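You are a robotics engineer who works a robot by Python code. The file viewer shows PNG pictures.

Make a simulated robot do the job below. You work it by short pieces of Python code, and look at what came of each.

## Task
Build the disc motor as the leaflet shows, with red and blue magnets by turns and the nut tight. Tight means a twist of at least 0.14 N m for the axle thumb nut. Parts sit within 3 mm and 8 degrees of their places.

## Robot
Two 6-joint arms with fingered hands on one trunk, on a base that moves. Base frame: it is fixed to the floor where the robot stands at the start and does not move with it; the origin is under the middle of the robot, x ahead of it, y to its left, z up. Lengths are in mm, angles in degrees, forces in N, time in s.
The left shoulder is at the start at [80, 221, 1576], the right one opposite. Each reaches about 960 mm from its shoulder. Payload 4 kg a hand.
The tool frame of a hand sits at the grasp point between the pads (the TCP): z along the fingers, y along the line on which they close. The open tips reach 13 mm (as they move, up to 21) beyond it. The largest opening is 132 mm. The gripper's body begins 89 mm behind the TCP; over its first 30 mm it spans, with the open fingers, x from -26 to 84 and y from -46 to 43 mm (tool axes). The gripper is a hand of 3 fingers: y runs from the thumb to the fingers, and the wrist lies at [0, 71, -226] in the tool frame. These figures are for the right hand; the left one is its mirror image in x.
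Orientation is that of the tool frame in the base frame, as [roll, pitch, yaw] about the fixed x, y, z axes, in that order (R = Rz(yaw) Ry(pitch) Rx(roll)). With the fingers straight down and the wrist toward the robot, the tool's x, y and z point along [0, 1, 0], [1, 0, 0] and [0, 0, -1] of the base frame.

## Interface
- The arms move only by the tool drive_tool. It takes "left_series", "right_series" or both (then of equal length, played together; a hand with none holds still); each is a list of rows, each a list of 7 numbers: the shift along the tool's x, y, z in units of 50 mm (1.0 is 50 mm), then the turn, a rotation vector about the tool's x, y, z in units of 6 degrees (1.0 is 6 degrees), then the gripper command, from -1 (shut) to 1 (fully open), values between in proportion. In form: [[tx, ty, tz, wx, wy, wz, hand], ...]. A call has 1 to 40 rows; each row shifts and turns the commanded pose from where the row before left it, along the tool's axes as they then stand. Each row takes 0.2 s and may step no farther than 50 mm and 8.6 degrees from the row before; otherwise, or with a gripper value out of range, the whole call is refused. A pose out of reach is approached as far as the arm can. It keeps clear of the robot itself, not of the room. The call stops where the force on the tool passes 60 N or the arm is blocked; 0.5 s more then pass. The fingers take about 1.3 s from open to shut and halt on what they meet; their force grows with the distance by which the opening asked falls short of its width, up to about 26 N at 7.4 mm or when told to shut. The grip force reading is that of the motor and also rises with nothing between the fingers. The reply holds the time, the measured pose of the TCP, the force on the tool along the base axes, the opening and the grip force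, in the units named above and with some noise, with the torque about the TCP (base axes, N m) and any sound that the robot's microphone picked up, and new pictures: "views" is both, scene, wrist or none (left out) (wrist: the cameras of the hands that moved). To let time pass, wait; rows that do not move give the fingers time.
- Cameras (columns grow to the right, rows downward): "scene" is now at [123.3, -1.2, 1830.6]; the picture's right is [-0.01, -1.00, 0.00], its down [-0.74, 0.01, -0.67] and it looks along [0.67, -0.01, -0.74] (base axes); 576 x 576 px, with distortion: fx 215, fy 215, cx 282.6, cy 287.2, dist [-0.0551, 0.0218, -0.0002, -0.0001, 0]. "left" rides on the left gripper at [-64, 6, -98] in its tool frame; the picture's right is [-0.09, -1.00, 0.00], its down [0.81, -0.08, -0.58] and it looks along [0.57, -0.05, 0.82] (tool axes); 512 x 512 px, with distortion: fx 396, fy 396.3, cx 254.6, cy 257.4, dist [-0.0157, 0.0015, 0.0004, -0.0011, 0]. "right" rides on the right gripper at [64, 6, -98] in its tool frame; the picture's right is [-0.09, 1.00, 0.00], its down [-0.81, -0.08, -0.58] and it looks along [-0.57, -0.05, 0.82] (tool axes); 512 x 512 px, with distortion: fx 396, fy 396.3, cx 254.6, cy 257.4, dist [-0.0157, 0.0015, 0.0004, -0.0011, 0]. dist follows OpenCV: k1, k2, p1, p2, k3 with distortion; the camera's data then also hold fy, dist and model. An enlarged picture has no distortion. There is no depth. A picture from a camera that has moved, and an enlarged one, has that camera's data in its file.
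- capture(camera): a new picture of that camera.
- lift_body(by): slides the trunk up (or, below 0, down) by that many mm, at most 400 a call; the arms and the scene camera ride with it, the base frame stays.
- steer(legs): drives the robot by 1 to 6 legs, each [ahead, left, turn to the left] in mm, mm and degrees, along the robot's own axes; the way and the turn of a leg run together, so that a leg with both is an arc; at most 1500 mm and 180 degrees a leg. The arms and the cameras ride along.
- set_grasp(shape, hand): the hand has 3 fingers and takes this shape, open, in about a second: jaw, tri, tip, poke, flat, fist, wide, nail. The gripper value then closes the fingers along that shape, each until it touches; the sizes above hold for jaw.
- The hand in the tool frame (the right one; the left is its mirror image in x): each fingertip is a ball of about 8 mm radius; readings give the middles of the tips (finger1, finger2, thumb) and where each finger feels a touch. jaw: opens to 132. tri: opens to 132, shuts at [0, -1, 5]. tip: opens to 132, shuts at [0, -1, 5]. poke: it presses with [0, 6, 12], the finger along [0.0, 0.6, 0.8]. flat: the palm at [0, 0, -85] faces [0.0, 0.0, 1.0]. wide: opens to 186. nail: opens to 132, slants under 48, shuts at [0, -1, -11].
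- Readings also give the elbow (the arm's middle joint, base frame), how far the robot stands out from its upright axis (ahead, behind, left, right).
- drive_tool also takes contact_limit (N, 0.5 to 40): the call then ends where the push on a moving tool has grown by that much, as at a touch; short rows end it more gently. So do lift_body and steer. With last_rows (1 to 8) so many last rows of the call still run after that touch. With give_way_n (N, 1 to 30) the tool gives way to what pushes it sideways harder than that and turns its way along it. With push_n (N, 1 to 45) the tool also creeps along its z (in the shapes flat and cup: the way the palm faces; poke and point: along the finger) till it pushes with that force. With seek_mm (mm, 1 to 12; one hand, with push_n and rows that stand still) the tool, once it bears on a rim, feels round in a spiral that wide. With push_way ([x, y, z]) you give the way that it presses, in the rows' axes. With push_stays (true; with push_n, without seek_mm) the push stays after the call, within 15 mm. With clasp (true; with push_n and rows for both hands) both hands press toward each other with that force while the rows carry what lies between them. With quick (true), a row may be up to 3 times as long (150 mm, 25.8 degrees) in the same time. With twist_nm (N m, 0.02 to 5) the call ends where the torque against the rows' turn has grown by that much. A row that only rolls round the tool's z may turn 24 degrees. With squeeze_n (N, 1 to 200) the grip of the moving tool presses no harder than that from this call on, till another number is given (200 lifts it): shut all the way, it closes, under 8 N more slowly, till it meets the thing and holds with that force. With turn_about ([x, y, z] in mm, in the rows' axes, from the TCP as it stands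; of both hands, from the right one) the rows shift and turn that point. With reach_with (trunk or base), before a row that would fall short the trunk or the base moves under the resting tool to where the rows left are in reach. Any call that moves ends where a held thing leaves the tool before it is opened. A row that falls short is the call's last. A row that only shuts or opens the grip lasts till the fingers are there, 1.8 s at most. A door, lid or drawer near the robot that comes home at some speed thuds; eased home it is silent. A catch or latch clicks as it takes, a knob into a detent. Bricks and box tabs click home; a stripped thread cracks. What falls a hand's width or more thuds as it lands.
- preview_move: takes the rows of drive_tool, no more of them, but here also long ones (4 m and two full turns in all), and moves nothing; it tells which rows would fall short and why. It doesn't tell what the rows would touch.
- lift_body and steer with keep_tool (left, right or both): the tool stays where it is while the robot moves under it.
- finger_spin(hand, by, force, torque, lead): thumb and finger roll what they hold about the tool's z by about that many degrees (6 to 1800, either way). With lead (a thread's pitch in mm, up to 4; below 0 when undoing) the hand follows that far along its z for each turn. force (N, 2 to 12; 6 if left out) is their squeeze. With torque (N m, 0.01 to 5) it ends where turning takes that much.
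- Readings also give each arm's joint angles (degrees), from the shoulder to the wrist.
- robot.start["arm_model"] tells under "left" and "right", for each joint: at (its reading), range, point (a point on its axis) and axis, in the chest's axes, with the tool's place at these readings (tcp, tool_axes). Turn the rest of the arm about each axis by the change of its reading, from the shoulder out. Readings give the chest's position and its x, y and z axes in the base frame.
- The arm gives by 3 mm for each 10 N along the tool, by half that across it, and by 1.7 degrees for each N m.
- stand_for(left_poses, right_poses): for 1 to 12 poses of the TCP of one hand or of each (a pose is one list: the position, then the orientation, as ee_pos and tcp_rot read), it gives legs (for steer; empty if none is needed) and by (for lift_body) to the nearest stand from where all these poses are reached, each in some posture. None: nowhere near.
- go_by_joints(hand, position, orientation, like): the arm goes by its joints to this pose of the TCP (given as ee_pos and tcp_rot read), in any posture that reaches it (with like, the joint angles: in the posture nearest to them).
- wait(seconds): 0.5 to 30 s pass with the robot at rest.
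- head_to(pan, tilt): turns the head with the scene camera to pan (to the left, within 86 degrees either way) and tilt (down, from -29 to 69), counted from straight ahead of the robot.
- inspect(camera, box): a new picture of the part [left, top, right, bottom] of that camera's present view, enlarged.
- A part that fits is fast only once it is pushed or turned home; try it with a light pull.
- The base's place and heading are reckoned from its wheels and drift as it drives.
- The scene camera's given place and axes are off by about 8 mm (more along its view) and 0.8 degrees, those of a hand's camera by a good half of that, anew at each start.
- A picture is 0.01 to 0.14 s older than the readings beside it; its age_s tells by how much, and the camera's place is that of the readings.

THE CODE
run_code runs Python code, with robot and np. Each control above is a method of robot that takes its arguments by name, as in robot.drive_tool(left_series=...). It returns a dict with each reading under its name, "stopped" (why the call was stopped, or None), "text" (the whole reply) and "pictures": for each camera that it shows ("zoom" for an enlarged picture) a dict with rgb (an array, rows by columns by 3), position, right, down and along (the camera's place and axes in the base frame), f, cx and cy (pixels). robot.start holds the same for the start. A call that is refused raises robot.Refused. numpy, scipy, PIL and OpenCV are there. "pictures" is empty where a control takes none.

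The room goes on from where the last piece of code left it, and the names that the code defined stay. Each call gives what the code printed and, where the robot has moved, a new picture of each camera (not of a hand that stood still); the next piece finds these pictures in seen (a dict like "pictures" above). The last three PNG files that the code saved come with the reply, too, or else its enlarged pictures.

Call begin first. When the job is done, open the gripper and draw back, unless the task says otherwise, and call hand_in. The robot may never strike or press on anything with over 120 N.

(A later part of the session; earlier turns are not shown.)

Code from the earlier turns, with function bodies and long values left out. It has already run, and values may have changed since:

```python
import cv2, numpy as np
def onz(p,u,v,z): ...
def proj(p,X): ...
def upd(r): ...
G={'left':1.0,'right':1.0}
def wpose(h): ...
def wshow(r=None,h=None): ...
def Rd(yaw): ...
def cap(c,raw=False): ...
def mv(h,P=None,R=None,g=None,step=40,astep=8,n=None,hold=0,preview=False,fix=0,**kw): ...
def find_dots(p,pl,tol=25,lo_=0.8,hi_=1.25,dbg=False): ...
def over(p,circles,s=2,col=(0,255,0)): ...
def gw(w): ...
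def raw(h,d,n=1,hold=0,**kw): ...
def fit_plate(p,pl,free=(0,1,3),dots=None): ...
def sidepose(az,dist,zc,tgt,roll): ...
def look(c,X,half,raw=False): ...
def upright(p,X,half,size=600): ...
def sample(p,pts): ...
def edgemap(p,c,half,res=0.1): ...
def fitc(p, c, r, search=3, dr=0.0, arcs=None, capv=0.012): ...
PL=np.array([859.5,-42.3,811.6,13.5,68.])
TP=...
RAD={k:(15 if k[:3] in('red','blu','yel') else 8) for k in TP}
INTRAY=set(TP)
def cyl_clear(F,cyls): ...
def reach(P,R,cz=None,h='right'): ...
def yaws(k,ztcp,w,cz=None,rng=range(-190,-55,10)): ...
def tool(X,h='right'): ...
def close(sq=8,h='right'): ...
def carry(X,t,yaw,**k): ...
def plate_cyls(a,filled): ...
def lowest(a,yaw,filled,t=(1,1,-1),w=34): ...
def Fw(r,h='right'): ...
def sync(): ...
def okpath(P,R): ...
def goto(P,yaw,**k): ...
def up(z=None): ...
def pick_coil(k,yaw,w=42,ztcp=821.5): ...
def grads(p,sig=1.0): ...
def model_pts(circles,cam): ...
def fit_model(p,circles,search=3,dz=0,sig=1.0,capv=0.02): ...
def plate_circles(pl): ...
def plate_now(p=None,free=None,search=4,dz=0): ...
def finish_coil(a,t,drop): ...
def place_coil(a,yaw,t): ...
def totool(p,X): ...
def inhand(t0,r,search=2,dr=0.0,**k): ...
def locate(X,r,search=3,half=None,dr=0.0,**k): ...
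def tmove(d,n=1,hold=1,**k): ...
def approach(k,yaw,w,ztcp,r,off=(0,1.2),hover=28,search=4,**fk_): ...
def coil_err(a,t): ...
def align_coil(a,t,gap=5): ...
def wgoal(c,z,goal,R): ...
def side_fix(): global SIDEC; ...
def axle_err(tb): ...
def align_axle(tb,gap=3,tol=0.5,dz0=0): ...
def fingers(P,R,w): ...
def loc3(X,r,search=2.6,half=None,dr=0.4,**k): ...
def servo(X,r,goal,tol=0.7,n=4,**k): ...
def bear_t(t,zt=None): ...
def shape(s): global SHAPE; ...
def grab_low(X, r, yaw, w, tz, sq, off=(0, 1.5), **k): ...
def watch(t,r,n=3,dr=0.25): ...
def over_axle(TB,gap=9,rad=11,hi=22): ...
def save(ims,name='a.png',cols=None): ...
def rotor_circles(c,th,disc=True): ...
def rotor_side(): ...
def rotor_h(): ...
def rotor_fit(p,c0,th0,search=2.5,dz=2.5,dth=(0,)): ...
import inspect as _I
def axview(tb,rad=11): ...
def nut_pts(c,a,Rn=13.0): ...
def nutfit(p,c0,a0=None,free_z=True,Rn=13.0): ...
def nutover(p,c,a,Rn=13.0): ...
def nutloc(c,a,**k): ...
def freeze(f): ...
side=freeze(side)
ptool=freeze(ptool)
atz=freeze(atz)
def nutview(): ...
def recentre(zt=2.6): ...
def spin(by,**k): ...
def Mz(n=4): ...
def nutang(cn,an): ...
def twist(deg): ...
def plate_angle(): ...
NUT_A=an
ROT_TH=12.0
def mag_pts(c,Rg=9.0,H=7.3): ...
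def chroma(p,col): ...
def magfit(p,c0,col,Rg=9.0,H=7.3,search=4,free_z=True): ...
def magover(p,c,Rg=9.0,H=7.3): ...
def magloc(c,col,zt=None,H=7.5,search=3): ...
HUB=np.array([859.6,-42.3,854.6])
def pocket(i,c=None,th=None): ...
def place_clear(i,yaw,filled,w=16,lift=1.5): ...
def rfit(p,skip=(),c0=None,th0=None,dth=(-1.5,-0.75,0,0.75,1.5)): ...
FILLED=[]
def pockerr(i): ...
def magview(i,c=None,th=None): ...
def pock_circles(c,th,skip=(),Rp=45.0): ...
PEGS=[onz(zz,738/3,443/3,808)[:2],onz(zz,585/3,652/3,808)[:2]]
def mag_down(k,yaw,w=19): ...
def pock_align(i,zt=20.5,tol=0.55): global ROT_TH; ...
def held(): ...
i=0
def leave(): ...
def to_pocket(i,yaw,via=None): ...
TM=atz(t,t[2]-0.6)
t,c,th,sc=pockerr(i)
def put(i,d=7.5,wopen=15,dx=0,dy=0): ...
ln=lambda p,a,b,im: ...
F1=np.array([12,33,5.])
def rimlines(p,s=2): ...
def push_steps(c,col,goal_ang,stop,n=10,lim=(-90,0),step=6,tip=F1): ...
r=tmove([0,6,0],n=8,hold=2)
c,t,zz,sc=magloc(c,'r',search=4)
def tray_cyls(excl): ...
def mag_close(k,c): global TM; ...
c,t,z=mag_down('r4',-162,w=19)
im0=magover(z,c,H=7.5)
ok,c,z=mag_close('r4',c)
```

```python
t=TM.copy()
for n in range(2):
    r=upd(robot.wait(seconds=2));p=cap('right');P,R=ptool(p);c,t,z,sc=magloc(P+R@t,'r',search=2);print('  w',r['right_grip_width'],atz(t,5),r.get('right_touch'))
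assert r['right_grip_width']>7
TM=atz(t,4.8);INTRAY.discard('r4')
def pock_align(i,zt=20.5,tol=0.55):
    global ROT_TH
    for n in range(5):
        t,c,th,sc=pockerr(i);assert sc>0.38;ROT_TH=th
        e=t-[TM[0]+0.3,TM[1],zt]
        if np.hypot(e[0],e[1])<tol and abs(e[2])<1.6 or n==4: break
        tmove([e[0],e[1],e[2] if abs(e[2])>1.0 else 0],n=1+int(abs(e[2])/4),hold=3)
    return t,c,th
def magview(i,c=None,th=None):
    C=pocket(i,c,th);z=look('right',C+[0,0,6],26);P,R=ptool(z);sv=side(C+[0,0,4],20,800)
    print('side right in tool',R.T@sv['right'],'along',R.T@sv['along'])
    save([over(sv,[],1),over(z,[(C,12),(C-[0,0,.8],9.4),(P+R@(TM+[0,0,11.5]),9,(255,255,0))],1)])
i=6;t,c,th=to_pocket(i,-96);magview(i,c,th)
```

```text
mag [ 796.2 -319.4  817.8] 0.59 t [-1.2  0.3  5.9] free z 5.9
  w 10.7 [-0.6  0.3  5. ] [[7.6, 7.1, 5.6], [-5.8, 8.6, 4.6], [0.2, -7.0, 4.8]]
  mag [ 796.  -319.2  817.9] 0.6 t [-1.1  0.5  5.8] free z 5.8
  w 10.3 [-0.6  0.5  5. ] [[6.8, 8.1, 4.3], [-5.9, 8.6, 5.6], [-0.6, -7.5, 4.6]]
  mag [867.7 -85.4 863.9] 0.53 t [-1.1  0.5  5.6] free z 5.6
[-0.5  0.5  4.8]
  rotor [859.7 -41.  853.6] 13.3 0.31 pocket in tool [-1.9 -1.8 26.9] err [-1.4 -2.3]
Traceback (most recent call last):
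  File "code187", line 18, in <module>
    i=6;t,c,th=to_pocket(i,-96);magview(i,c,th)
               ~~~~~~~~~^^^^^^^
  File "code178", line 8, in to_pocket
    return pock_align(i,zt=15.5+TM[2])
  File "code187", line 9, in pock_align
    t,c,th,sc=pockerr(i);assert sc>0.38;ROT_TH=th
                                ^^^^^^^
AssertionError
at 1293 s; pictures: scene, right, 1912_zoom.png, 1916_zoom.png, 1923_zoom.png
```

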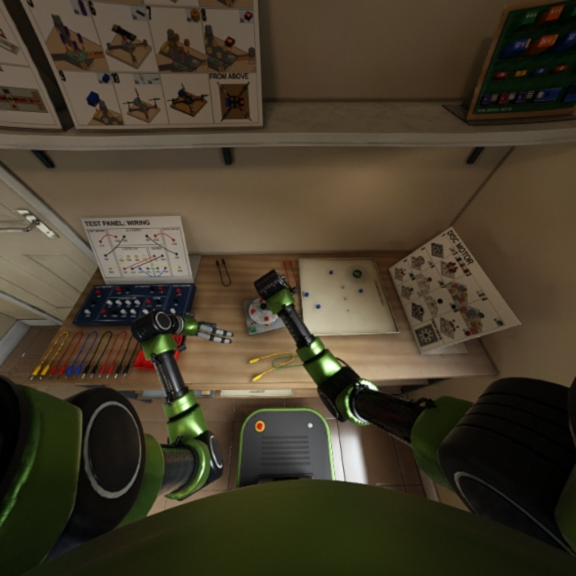

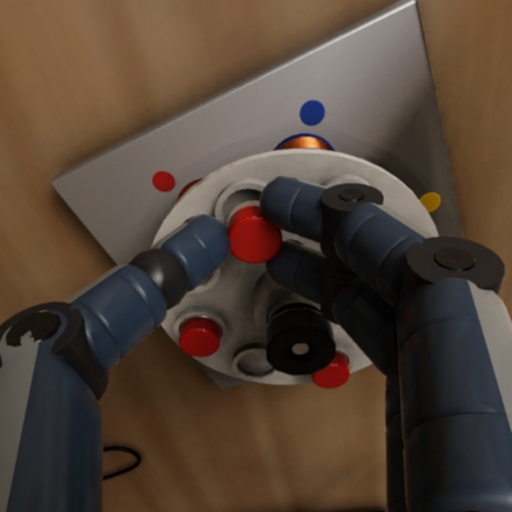

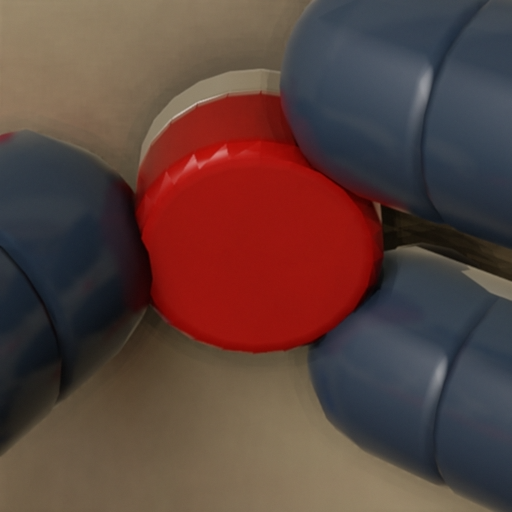

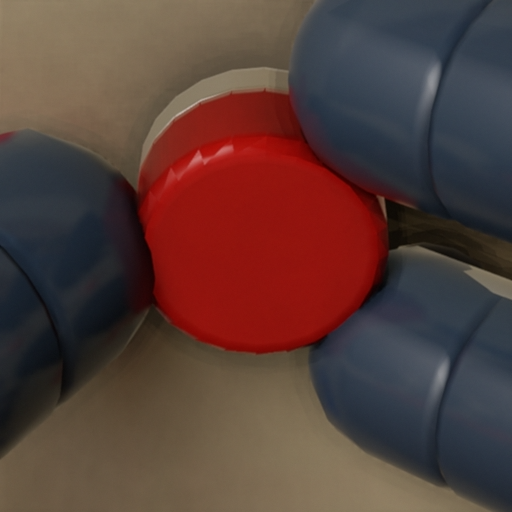

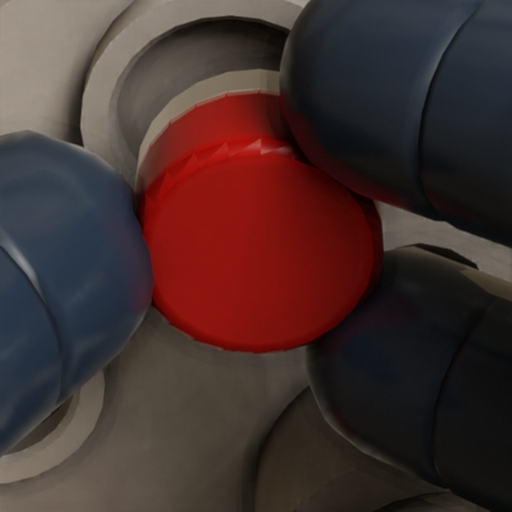

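```python
def pock_local(i,show=True):
    p=cap('right');out={}
    try:
        q,rms,n=fit_plate(p,PL,free=(0,1,2,3) if len(find_dots(p,PL,tol=40,lo_=0.72,hi_=1.3))>2 else (0,1,2));out['plate']=(q[:4].round(1),round(rms,2),n)
    except Exception as e: q=None;n=0
    NT=np.array([*HUB[:2],873.2]);zn=look('right',NT,22);cn,an,sn=nutfit(zn,NT,NUT_A);out['nut']=(cn.round(1),round(sn,2))
    C=pocket(i);z=look('right',C,20)
    cs=[(C,12),(C-[0,0,4],12,'near'),(C,10.2),(C-[0,0,0.8],9.4)]
    # keep only model points that the held magnet and the fingers do not hide
    P,R=ptool(z);Pm,T=model_pts([(c_[0],c_[1],'near') for c_ in cs],z['position'])
    d,sc,med=fit_model(z,[(c_[0],c_[1],'near') for c_ in cs],3.5,0,sig=1.5,capv=0.006);Cl=C+d
    print(out,'local',Cl,round(sc,2),round(med,2),'tool',totool(z,Cl))
    ray_=(Cl-z['position'])/(Cl-z['position'])[2]
    for nm,A in(('plate',None if q is None else q[:3]),('nut',cn)):
        if A is None: continue
        zs=np.arange(-4,4.01,0.1);rr=np.array([np.linalg.norm((Cl+ray_*s-A)[:2]) for s in zs]);s=zs[np.abs(rr-45.2).argmin()]
        print('  ',nm,'radius now',round(np.linalg.norm((Cl-A)[:2]),1),'-> dz',round(s,1),'tool',totool(z,Cl+ray_*s),'height above ref',round(Cl[2]+s-A[2],1))
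    if show: save([over(z,[(Cl,12),(Cl-[0,0,.8],9.4),(P+R@(TM+[0,0,11.5]),9,(255,255,0))],1),nutover(zn,cn,an),over(side(C+[0,0,6],24,512),[],1)])
    return Cl,z
Cl,z=pock_local(6)
```

```text
{'plate': (array([858.6, -41.8, 812.2,  13.8]), np.float64(0.58), 3), 'nut': (array([859.5, -41.4, 873.2]), 0.46)} local [869.8 -84.9 843.6] 0.62 0.27 tool [-1.7 -1.6 25.9]
   plate radius now 44.5 -> dz 1.4 tool [-1.  -1.5 24.5] height above ref 32.8
   nut radius now 44.7 -> dz 1.1 tool [-1.1 -1.5 24.8] height above ref -28.5
at 1293 s; pictures: a.png
```

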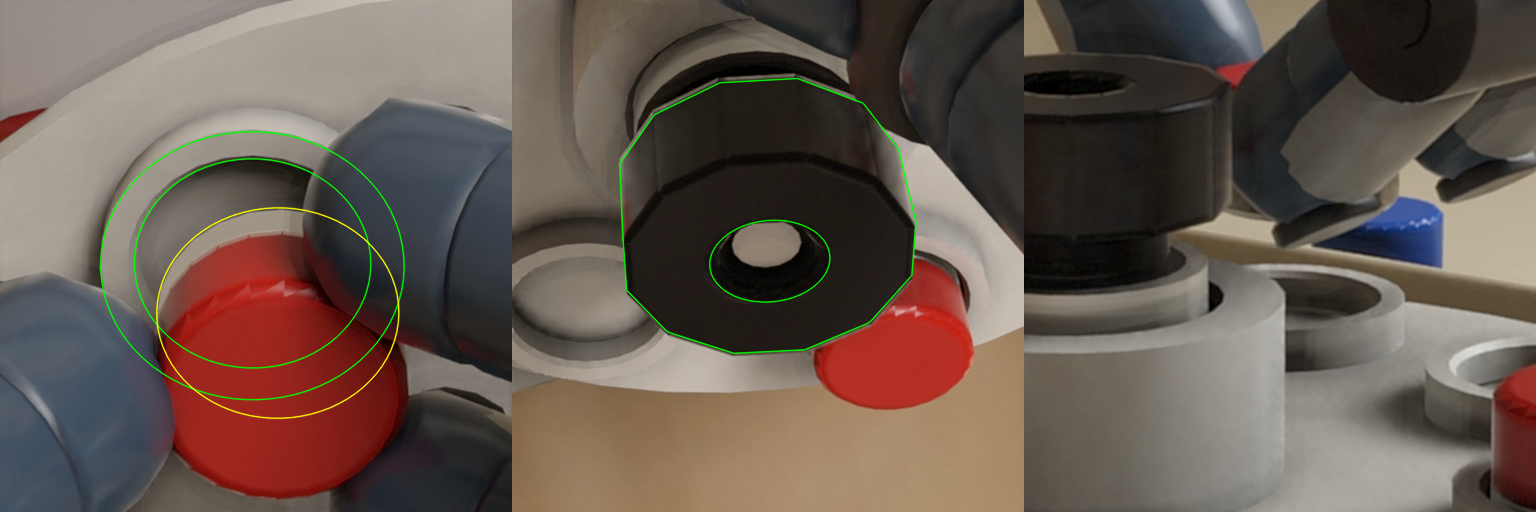

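```python
tmove([-0.6,-2.0,4.5],n=2,hold=3);Cl,z=pock_local(6);print(TM)
```

```text
{'plate': (array([859.2, -42.4, 812.3,  14. ]), np.float64(0.71), 3), 'nut': (array([860.2, -42.1, 873.2]), 0.45)} local [870.4 -85.5 843.6] 0.56 0.25 tool [-0.8  0.4 21.6]
   plate radius now 44.6 -> dz 1.3 tool [-0.1  0.4 20.3] height above ref 32.6
   nut radius now 44.6 -> dz 1.2 tool [-0.1  0.4 20.4] height above ref -28.4
[-0.5  0.5  4.8]
at 1295 s; pictures: scene, right, a.png
```

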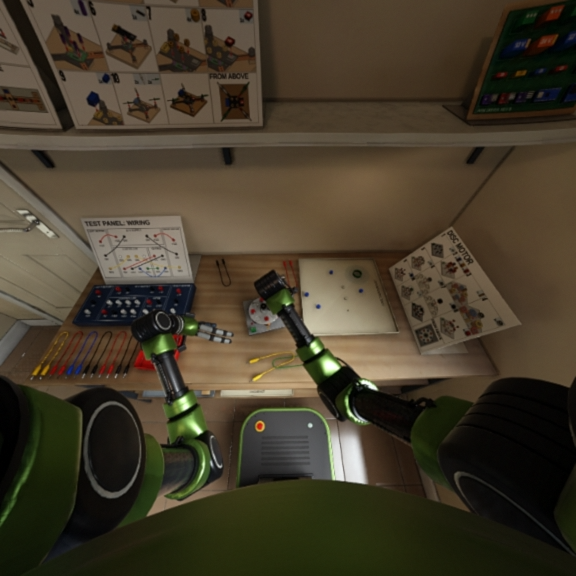

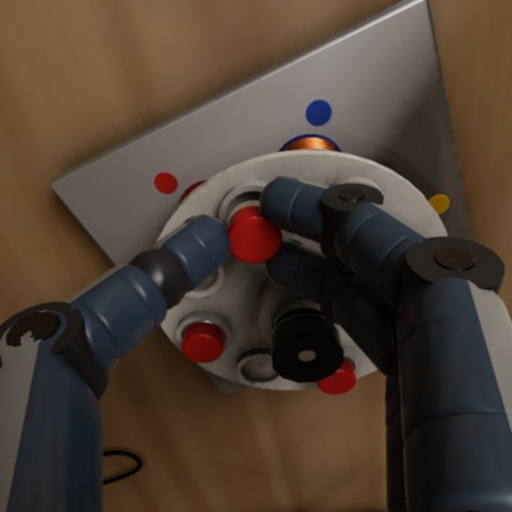

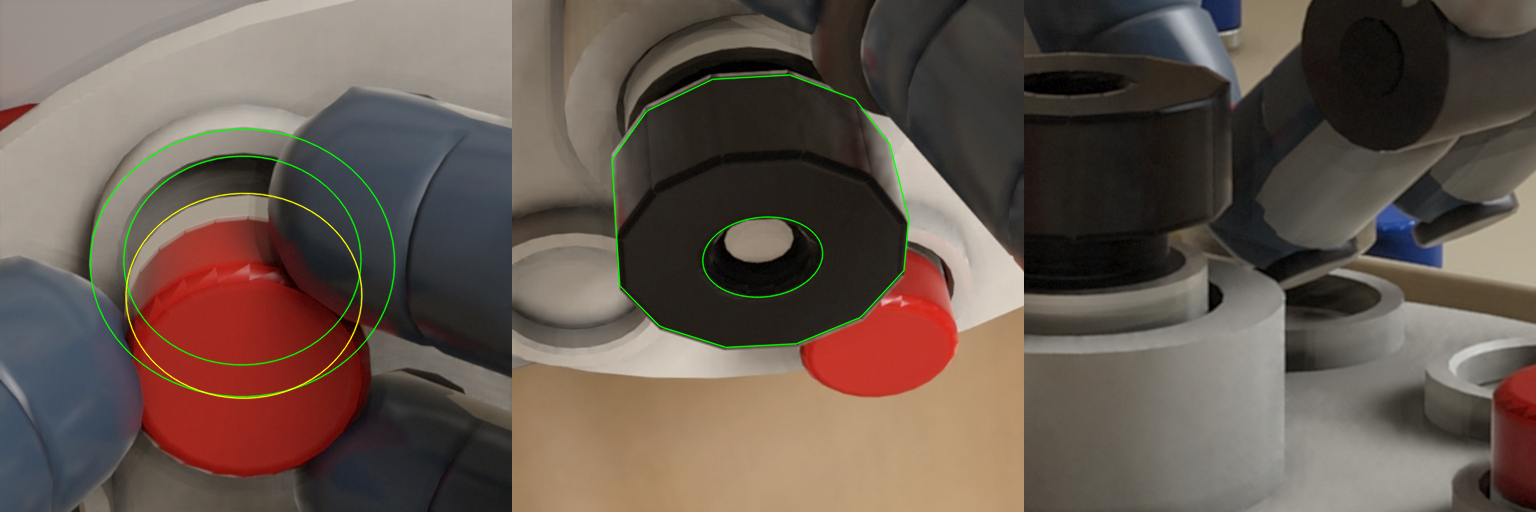

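```python
put(6,d=6.5)
raw('right',[0,0,45],n=3)
goto([*HUB[:2],925],-120,hold=2);p=cap('right');c,th,sc=rfit(p,FILLED);print(c,th,sc)
save([over(look('right',HUB,70),[],2),over(side(HUB-[0,0,8],65,1024),[],1)],'b.png')
```

```text
put False [-0.3 -0.1 -0.4] 10.2 [[7.0, 7.1, 5.7], [-5.9, 7.4, 5.0], [-0.2, -7.4, 3.3]]
 open 14.7 None None [ 0.  -0.1 -0. ]
[858.6 -42.1 854.2] 13.795716780466494 0.6905605527251092
at 1302 s; pictures: scene, right, a.png, b.png
```

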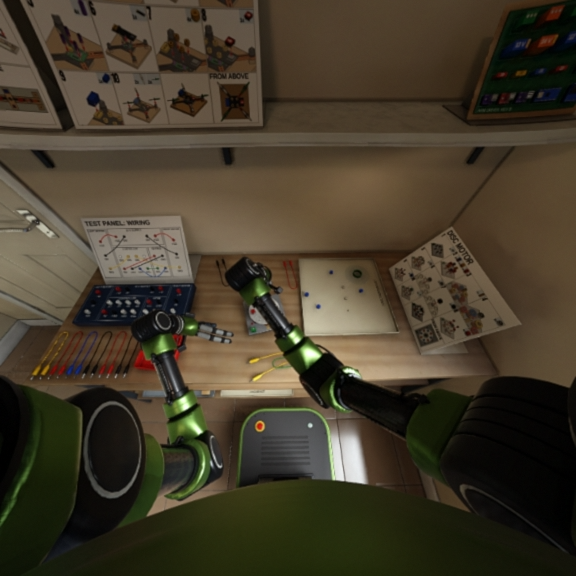

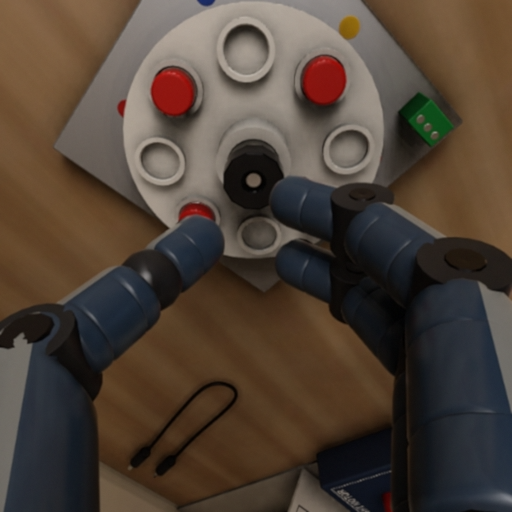

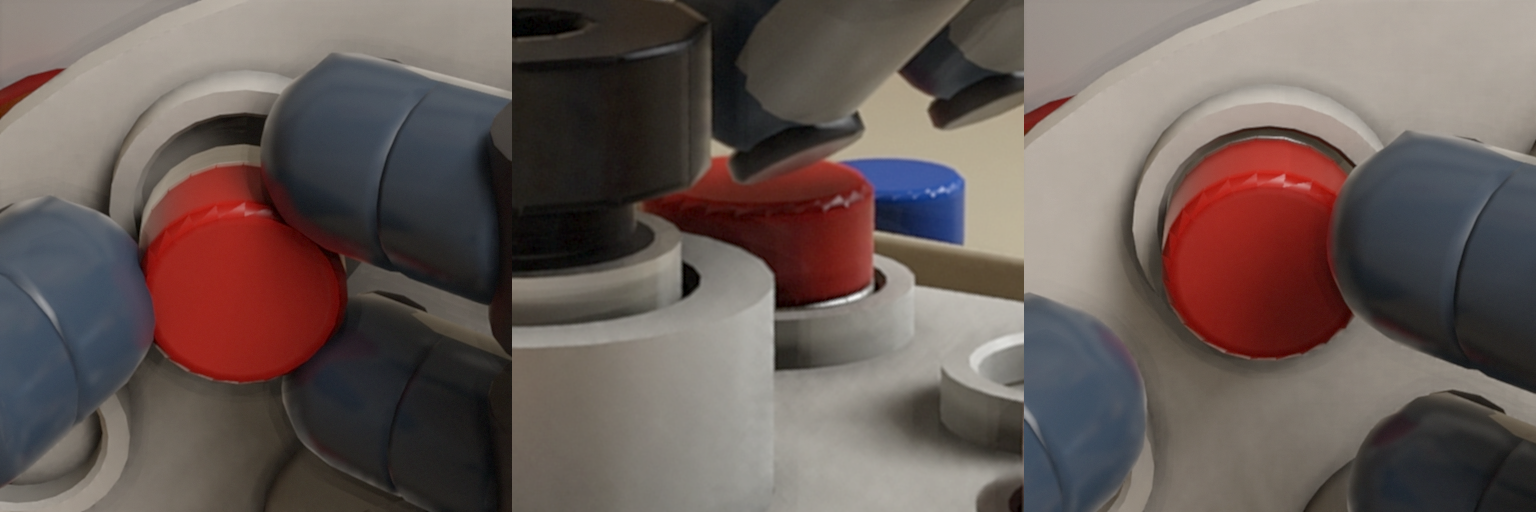

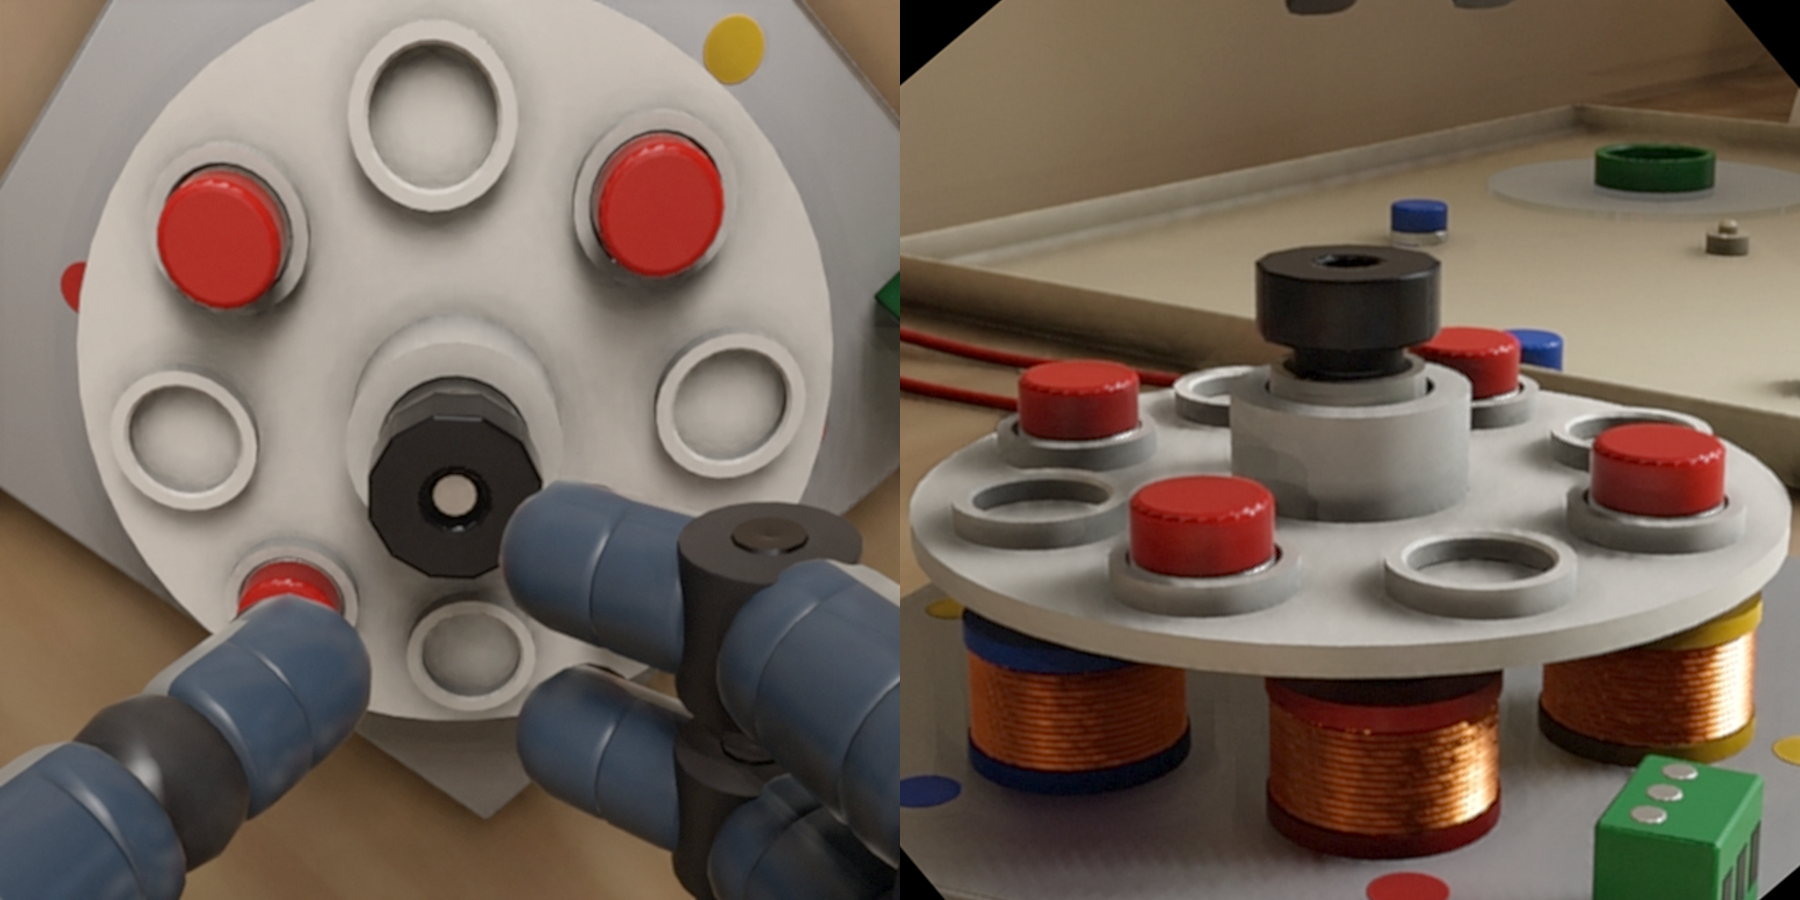

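```python
ROT_TH=13.8
print([(d,)+place_clear(1,ROT_TH+45+d,[0,2,4,6],w=14,lift=2.8)[0] for d in range(-180,180,10)])
for i in(1,3,5,7):
    for cz in(1360,1460):
        o=[]
        for yaw in range(-210,-30,5):
            cl,P=place_clear(i,yaw,[0,2,4,6],w=14,lift=2.8)
            if cl[0]<0.5: continue
            q=reach(P,Rd(yaw),cz);q2=reach(P+[0,0,45],Rd(yaw),cz)
            if q is None or q2 is None or q[6]>0: continue
            o.append((yaw,cl[0],int(q[5]),int(q[6])))
        print(i,cz,o)
```

```text
[(-180, -3.5, 'm2'), (-170, -1.9, 'm2'), (-160, 0.1, 'm2'), (-150, -1.1, 'm2'), (-140, -2.8, 'm2'), (-130, -7.0, 'nut'), (-120, -11.0, 'nut'), (-110, -11.0, 'nut'), (-100, -11.0, 'nut'), (-90, -9.1, 'nut'), (-80, -11.0, 'nut'), (-70, -11.0, 'nut'), (-60, -11.0, 'nut'), (-50, -7.0, 'nut'), (-40, -2.8, 'm0'), (-30, -1.1, 'm0'), (-20, 0.1, 'm0'), (-10, -1.9, 'm0'), (0, -3.5, 'm0'), (10, -4.0, 'm0'), (20, -3.4, 'm0'), (30, -1.8, 'm0'), (40, 0.3, 'm0'), (50, 3.0, 'm0'), (60, 0.6, 'nut'), (70, -3.7, 'nut'), (80, -6.8, 'nut'), (90, -8.0, 'nut'), (100, -6.8, 'nut'), (110, -3.7, 'nut'), (120, 0.6, 'nut'), (130, 3.0, 'm2'), (140, 0.3, 'm2'), (150, -1.8, 'm2'), (160, -3.4, 'm2'), (170, -4.0, 'm2')]
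1 1360 []
1 1460 []
3 1360 [(-90, 1.2, -78, -139), (-85, 3.6, -76, -144), (-80, 2.7, -74, -149), (-75, 1.3, -72, -154)]
3 1460 [(-170, 0.6, -104, -58), (-165, 1.9, -102, -63), (-160, 3.4, -100, -67), (-155, 2.4, -98, -71), (-90, 1.2, -63, -131), (-85, 3.6, -61, -137), (-80, 2.7, -59, -143), (-75, 1.3, -57, -149)]
5 1360 [(-80, 0.6, -73, -156), (-75, 1.9, -72, -162), (-70, 3.4, -71, -167)]
5 1460 [(-80, 0.6, -57, -151), (-75, 1.9, -56, -158), (-70, 3.4, -55, -165)]
7 1360 []
7 1460 []
at 1302 s; pictures: none, as the robot has not moved
```

```python
for i,yaw in((1,-171),(1,109),(7,99),(7,19),(3,-85),(5,-70),(5,9)):
    cl,P=place_clear(i,yaw,[0,2,4,6],w=14,lift=2.8)
    print(i,yaw,cl,[(cz,None if reach(P,Rd(yaw),cz) is None else reach(P,Rd(yaw),cz).round().astype(int).tolist()) for cz in(1360,1420,1480,1540,1585)])
```

```text
1 -171 (3.0, 'm2') [(1360, [-41, 43, 0, 49, -36, -111, -66]), (1420, [-41, 47, 0, 31, -34, -100, -58]), (1480, None), (1540, None), (1585, None)]
1 109 (3.1, 'm0') [(1360, None), (1420, None), (1480, None), (1540, None), (1585, None)]
7 99 (3.0, 'm0') [(1360, None), (1420, None), (1480, None), (1540, None), (1585, None)]
7 19 (3.1, 'm6') [(1360, [-22, 30, 0, 71, 40, -97, 99]), (1420, [-22, 30, 0, 61, 40, -89, 93]), (1480, [-22, 33, 0, 46, 41, -80, 85]), (1540, None), (1585, None)]
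3 -85 (3.6, 'nut') [(1360, [-42, 16, 0, 93, -23, -76, -144]), (1420, [-42, 14, 0, 85, -25, -67, -140]), (1480, [-42, 15, 0, 74, -27, -58, -135]), (1540, [-42, 17, 0, 60, -31, -48, -128]), (1585, [-42, 22, 0, 46, -37, -40, -120])]
5 -70 (3.4, 'm4') [(1360, [-33, 11, 0, 100, -8, -71, -168]), (1420, [-33, 9, 0, 91, -9, -62, -166]), (1480, [-33, 9, 0, 81, -10, -52, -164]), (1540, [-33, 11, 0, 69, -12, -41, -162]), (1585, [-33, 14, 0, 56, -15, -32, -158])]
5 9 (3.0, 'm6') [(1360, [-23, 18, 0, 90, 39, -95, 112]), (1420, [-23, 17, 0, 81, 39, -88, 106]), (1480, [-23, 17, 0, 70, 39, -80, 99]), (1540, [-23, 20, 0, 56, 41, -71, 92]), (1585, [-23, 25, 0, 39, 45, -62, 83])]
at 1302 s; pictures: none, as the robot has not moved
```

```python
CURCOL='b';MAGHI=True
mv('right',g=gw(19),n=1)
X=np.array(TP['b3']);goto([930,-200,915],-110);goto(X+[0,0,60],-90);mv('right',X+[0,0,32],Rd(-90),hold=3);wshow()
c,t,z,sc=magloc(X,'b',search=5);zB=look('right',c,45)
g=chroma(z,'b');print(np.percentile(g,[5,25,50,75,90,97]))
im=over(zB,[],2)
for y,col in((-202,(0,255,255)),(-198,(255,0,255))):
    q=(proj(zB,[[900,y,812.5],[1000,y,812.5]])+0.5)*2;cv2.line(im,tuple(np.round(q[0]).astype(int)),tuple(np.round(q[1]).astype(int)),col,1)
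save([magover(z,c,H=7.5),im])
```

```text
left P [744.3 104.  898.4] rpy [138.4 -29.6 -20.7] F [-0.6  0.1  0.4] M [0.01, -0.01, 0.01] w 130.6 gf 0.0 q [26, -9, 0, 123, 22, -93, -131]
 right P [ 950.4 -227.4  844.2] rpy [-179.8    0.3  -89.5] F [ 0.8 -0.5  0.4] M [0.02, 0.01, 0.0] w 18.8 gf 0.1 q [-13, 18, 0, 88, -9, -66, -167]
  mag [ 950.5 -212.4  791.5] 0.45 t [-15.7   0.4  52.2] free z 52.2
[-0.3 -0.2 -0.2  0.1  0.6  0.7]
at 1306 s; pictures: scene, right, a.png
```

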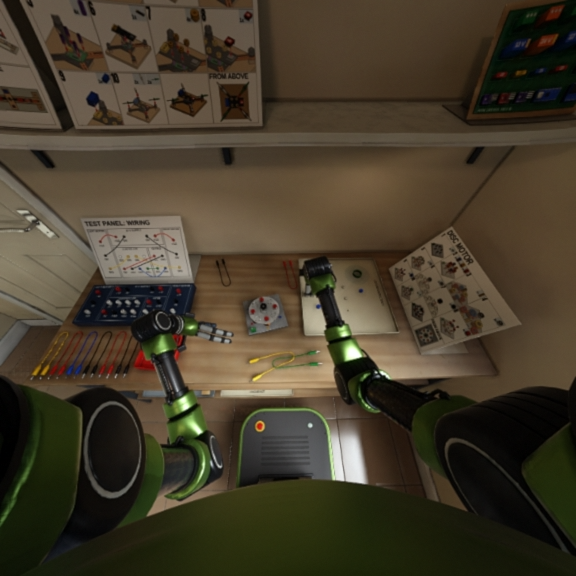

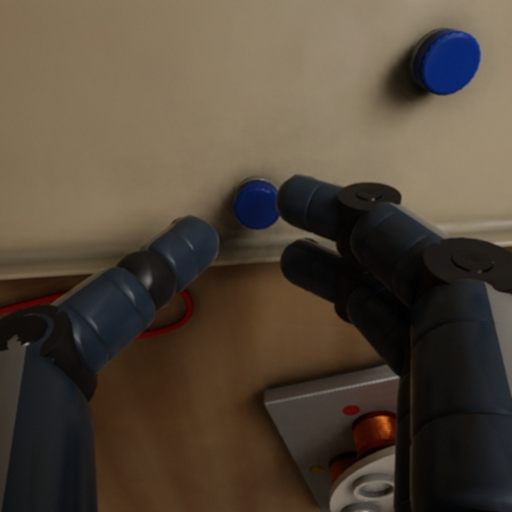

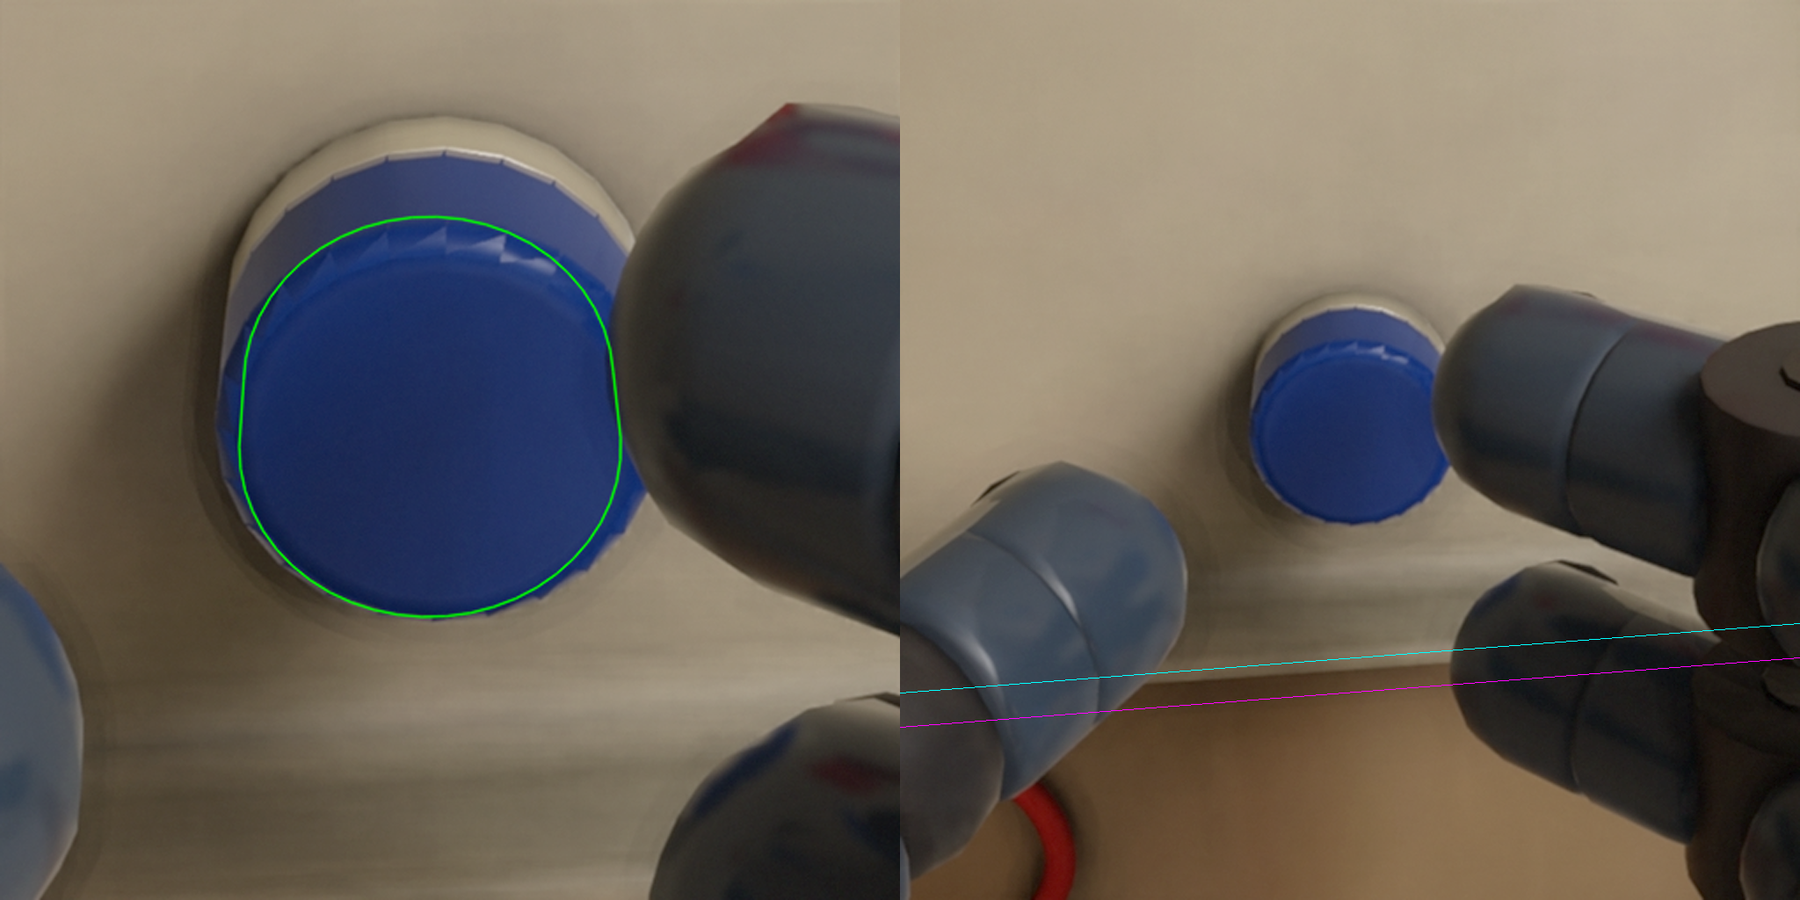

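```python
def chroma(p,col):
    im=cv2.GaussianBlur(p['rgb'].astype(np.float32),(0,0),1.0)+4
    return (im[...,0]-im[...,1])/(im[...,0]+im[...,1]) if col=='r' else (im[...,2]-im[...,1])/(im[...,2]+im[...,1])
src=_I.getsource(magfit).replace("(0.25,0.6) if MAGHI else (-0.1,0.5)","(0.05,0.25)");exec(src)
c,t,z,sc=magloc(X,'b',search=5)
print('rim outer',onz(zB,(1300-900)*1024/900/2,672*1024/900/2,812.5))
sv=side(c+[0,8,-4],25,700)
save([magover(z,c,H=7.5),over(sv,[],1)])
```

```text
mag [ 949.3 -224.2  811.2] 0.68 t [-4.   1.7 32.4] free z 32.4
rim outer [ 956.4 -200.7  812.5]
at 1306 s; pictures: a.png
```

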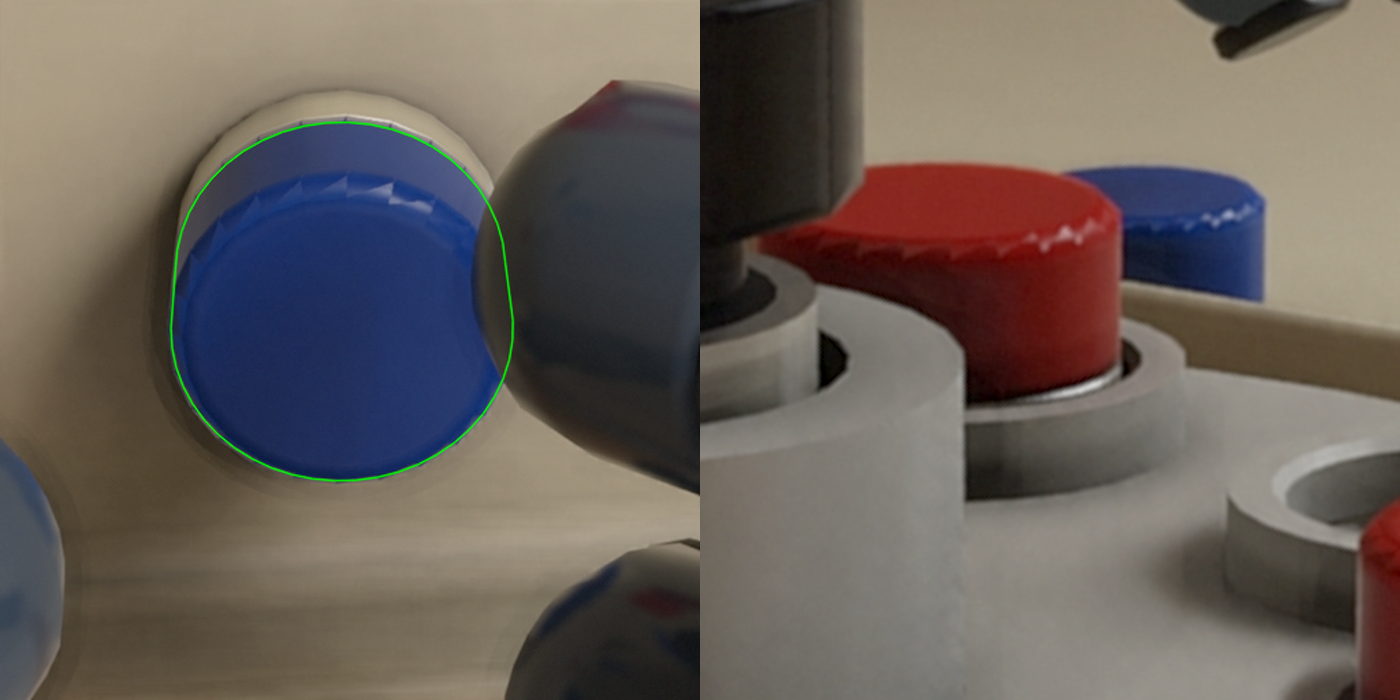

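```python
mv('right',g=gw(30),n=1,hold=1);F2=np.array([-12,23,5.])
c,t,z,sc=magloc(c,'b',search=4);t=atz(t,t[2]-1.0);print(t)
goal=np.array([-12+7.5,23-18.5])
tmove([t[0]-goal[0],t[1]-goal[1],t[2]-20],n=2,hold=3)
c,t,z,sc=magloc(c,'b',search=4)
r=tmove([t[0]-goal[0],t[1]-goal[1],t[2]-7],n=8,hold=2,contact_limit=1.5);print(r['stopped'],r.get('right_touch'))
if not r['stopped']:
    c=push_steps(c,'b',-32,lambda c:c[1]<-231,n=7,lim=(-50,0),step=4.5,tip=F2)
    tmove([0,4,0],n=5,hold=2)
c,t,z,sc=magloc(c,'b',search=4);TP['b3']=[c[0],c[1],814]
save([magover(z,c,H=7.5),over(look('right',c,40),[],1)])
```

```text
mag [ 949.3 -224.2  811.3] 0.81 t [-4.   1.6 32.3] free z 32.3
[-3.5  1.6 31.3]
  mag [ 949.4 -222.5  811.2] 0.76 t [-5.4  4.  22.6] free z 22.6
None None
  mag [ 949.9 -222.9  811.5] 0.71 t [-4.1  5.4  6.9] free z 6.9
   normal -23.7 dist 19.2
  mag [ 950.2 -224.   813.5] 0.64 t [-4.6  7.6  7.7] free z 7.7
   normal -25.2 dist 17.1
  mag [ 954.8 -227.2  812.4] 0.62 t [-3.9  8.1  7. ] free z 7.0
   normal -28.1 dist 16.9
  mag [ 958.9 -227.9  811.9] 0.61 t [-3.7  8.3  6.9] free z 6.9
   normal -29.0 dist 16.9
  mag [ 960.5 -229.   813.2] 0.64 t [-3.4  8.6  6.4] free z 6.4
   normal -30.4 dist 16.8
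  mag [ 964.4 -232.1  812.5] 0.64 t [-3.1  8.9  6.5] free z 6.5
   normal -31.9 dist 16.6
  mag [ 965.7 -232.5  812.8] 0.71 t [-3.4  5.1  6.4] free z 6.4
at 1318 s; pictures: scene, right, a.png
```

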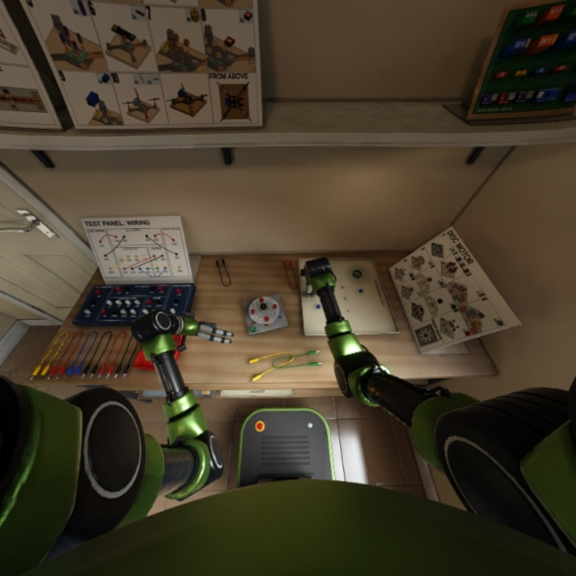

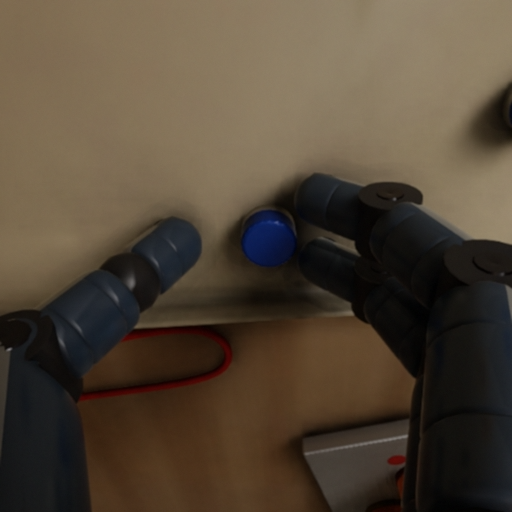

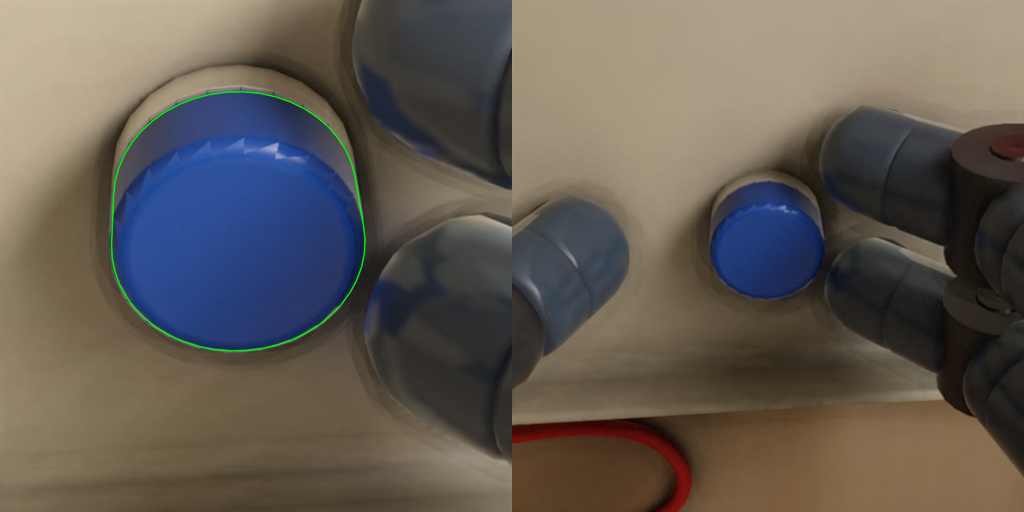

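```python
tmove([t[0],t[1]-2,-1.5],n=2,hold=2,contact_limit=2);mv('right',g=gw(20),n=1,hold=2)
c,t,z,sc=magloc(c,'b')
if np.hypot(t[0],t[1]-2)>0.9: tmove([t[0],t[1]-2,0],hold=2)
r_=tmove([0,0,6],n=8,hold=0,contact_limit=2.0);print('floor',bool(r_['stopped']),r_.get('right_touch'))
c,t,z,sc=magloc(c,'b');im0=magover(z,c,H=7.5);save([im0])
assert abs(t[2]-5.6)<1.0 and np.hypot(t[0],t[1]-2)<1.5
ok,c,z=mag_close('b3',c);save([im0,magover(z,c,H=7.5)])
```

```text
mag [ 964.7 -232.1  811.7] 0.68 t [-0.3  2.1  8.3] free z 8.3
floor True [[14.1, 17.4, 15.4], None, [2.5, -20.9, 15.0]]
  mag [ 964.8 -231.2  814.1] 0.67 t [1.2 2.1 6.3] free z 6.3
closed None 8.4 3.0 [[10.3, 11.3, 9.0], [-5.8, 6.9, 4.3], [0.8, -5.7, 3.7]]
  mag [ 966.2 -232.3  816.3] 0.49 t [0.5 1.6 6.5] free z 6.5
  w 7.7 2.7 [[8.2, 9.4, 5.9], [-5.9, 6.8, 4.7], [1.4, -5.5, 4.5]]
  mag [ 966.3 -232.4  816.3] 0.51 t [0.6 1.6 6.5] free z 6.5
  w 7.1 1.9 [[7.9, 9.0, 5.8], [-6.2, 7.2, 4.1], [1.1, -6.9, 4.4]]
TM [1.  1.6 5.9] True
at 1327 s; pictures: scene, right, a.png
```

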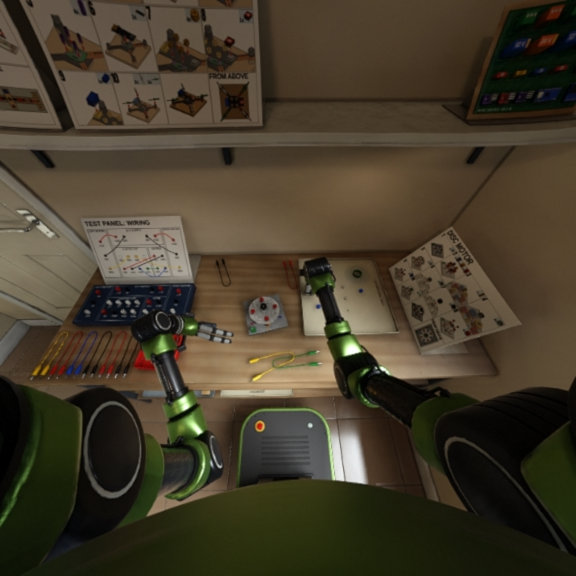

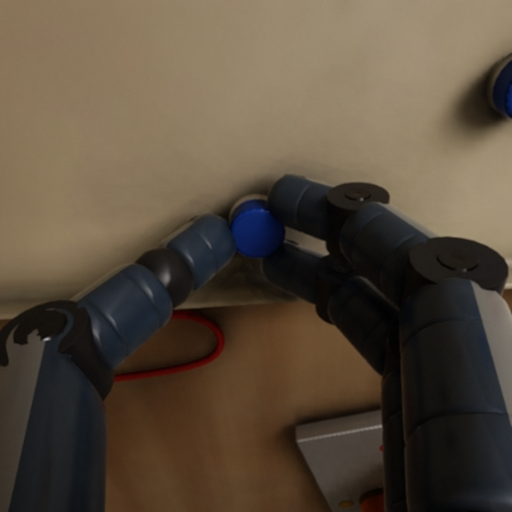

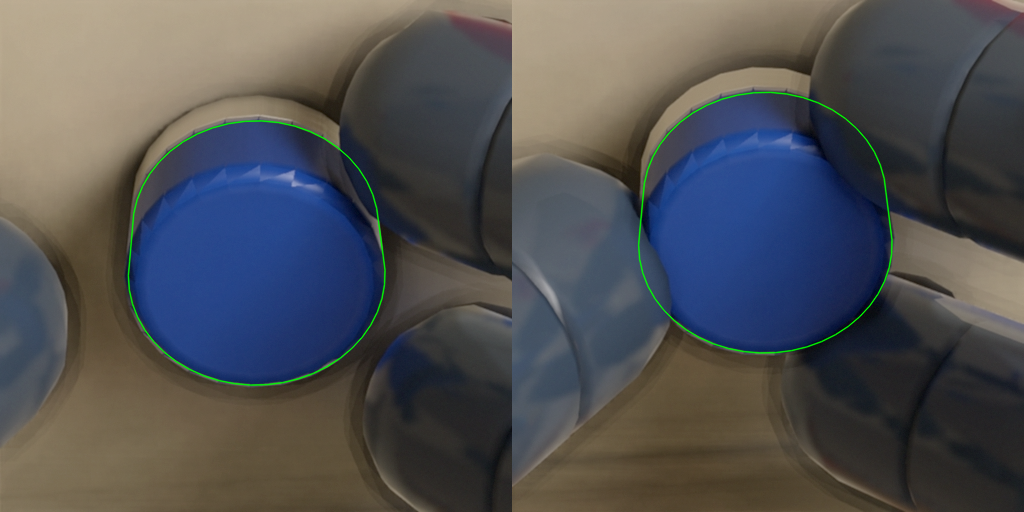

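```python
r=upd(robot.wait(seconds=3));p=cap('right');P,R=ptool(p);c,t,z,sc=magloc(P+R@TM,'b',search=2);print(r['right_grip_width'],r['right_finger_force'],r.get('right_touch'))
assert r['right_grip_width']>5.5 and t[2]<7.2
TM=atz(t,t[2]-1.1);print(TM);INTRAY.discard('b3')
def over_pocket(i,yaw,via=None,vyaw=None,zt=28):
    R=Rd(yaw);C=pocket(i)
    raw('right',[0,0,40],n=4);P0=wpose('right')[0]
    goto(via or [min(930,P0[0]+30),-200,910],vyaw or -125,step=22);goto(C+[0,0,66],R,step=22)
    assert held(),'lost'
    mv('right',C+[0,0,zt]-R@[TM[0],TM[1],0],R,step=8,hold=3)
    p=cap('right');P,R_=ptool(p);c,t,z,sc=magloc(P+R_@TM,CURCOL,search=2);print(atz(t,TM[2]));TM[1]=t[1]
over_pocket(3,-85,vyaw=-100)
t,c,th,sc=pockerr(3);Cl,z=pock_local(3)
```

```text
mag [ 966.3 -232.4  816.3] 0.51 t [0.6 1.6 6.6] free z 6.6
7.1 3.4 [[7.7, 8.8, 6.1], [-6.4, 6.7, 5.2], [1.2, -6.2, 4.5]]
[1.3 1.6 5.5]
  mag [820.1 -17.3 866.7] 0.45 t [1.1 1.7 5.9] free z 5.9
[1.4 1.7 5.5]
  rotor [860.6 -39.9 852.5] 14.1 0.59 pocket in tool [ 0.9 -0.  31.1] err [-0.4 -1.7]
{'plate': (array([858.8, -41.3, 811.9,  13.5]), np.float64(0.0), 1), 'nut': (array([859.7, -40.7, 872.9]), 0.52)} local [820.8 -17.5 843.6] 0.65 0.27 tool [ 1.4  1.2 29. ]
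   plate radius now 44.8 -> dz -1.4 tool [ 0.7  1.1 30.4] height above ref 30.3
   nut radius now 45.3 -> dz 0.2 tool [ 1.5  1.2 28.8] height above ref -29.1
at 1337 s; pictures: scene, right, a.png
```

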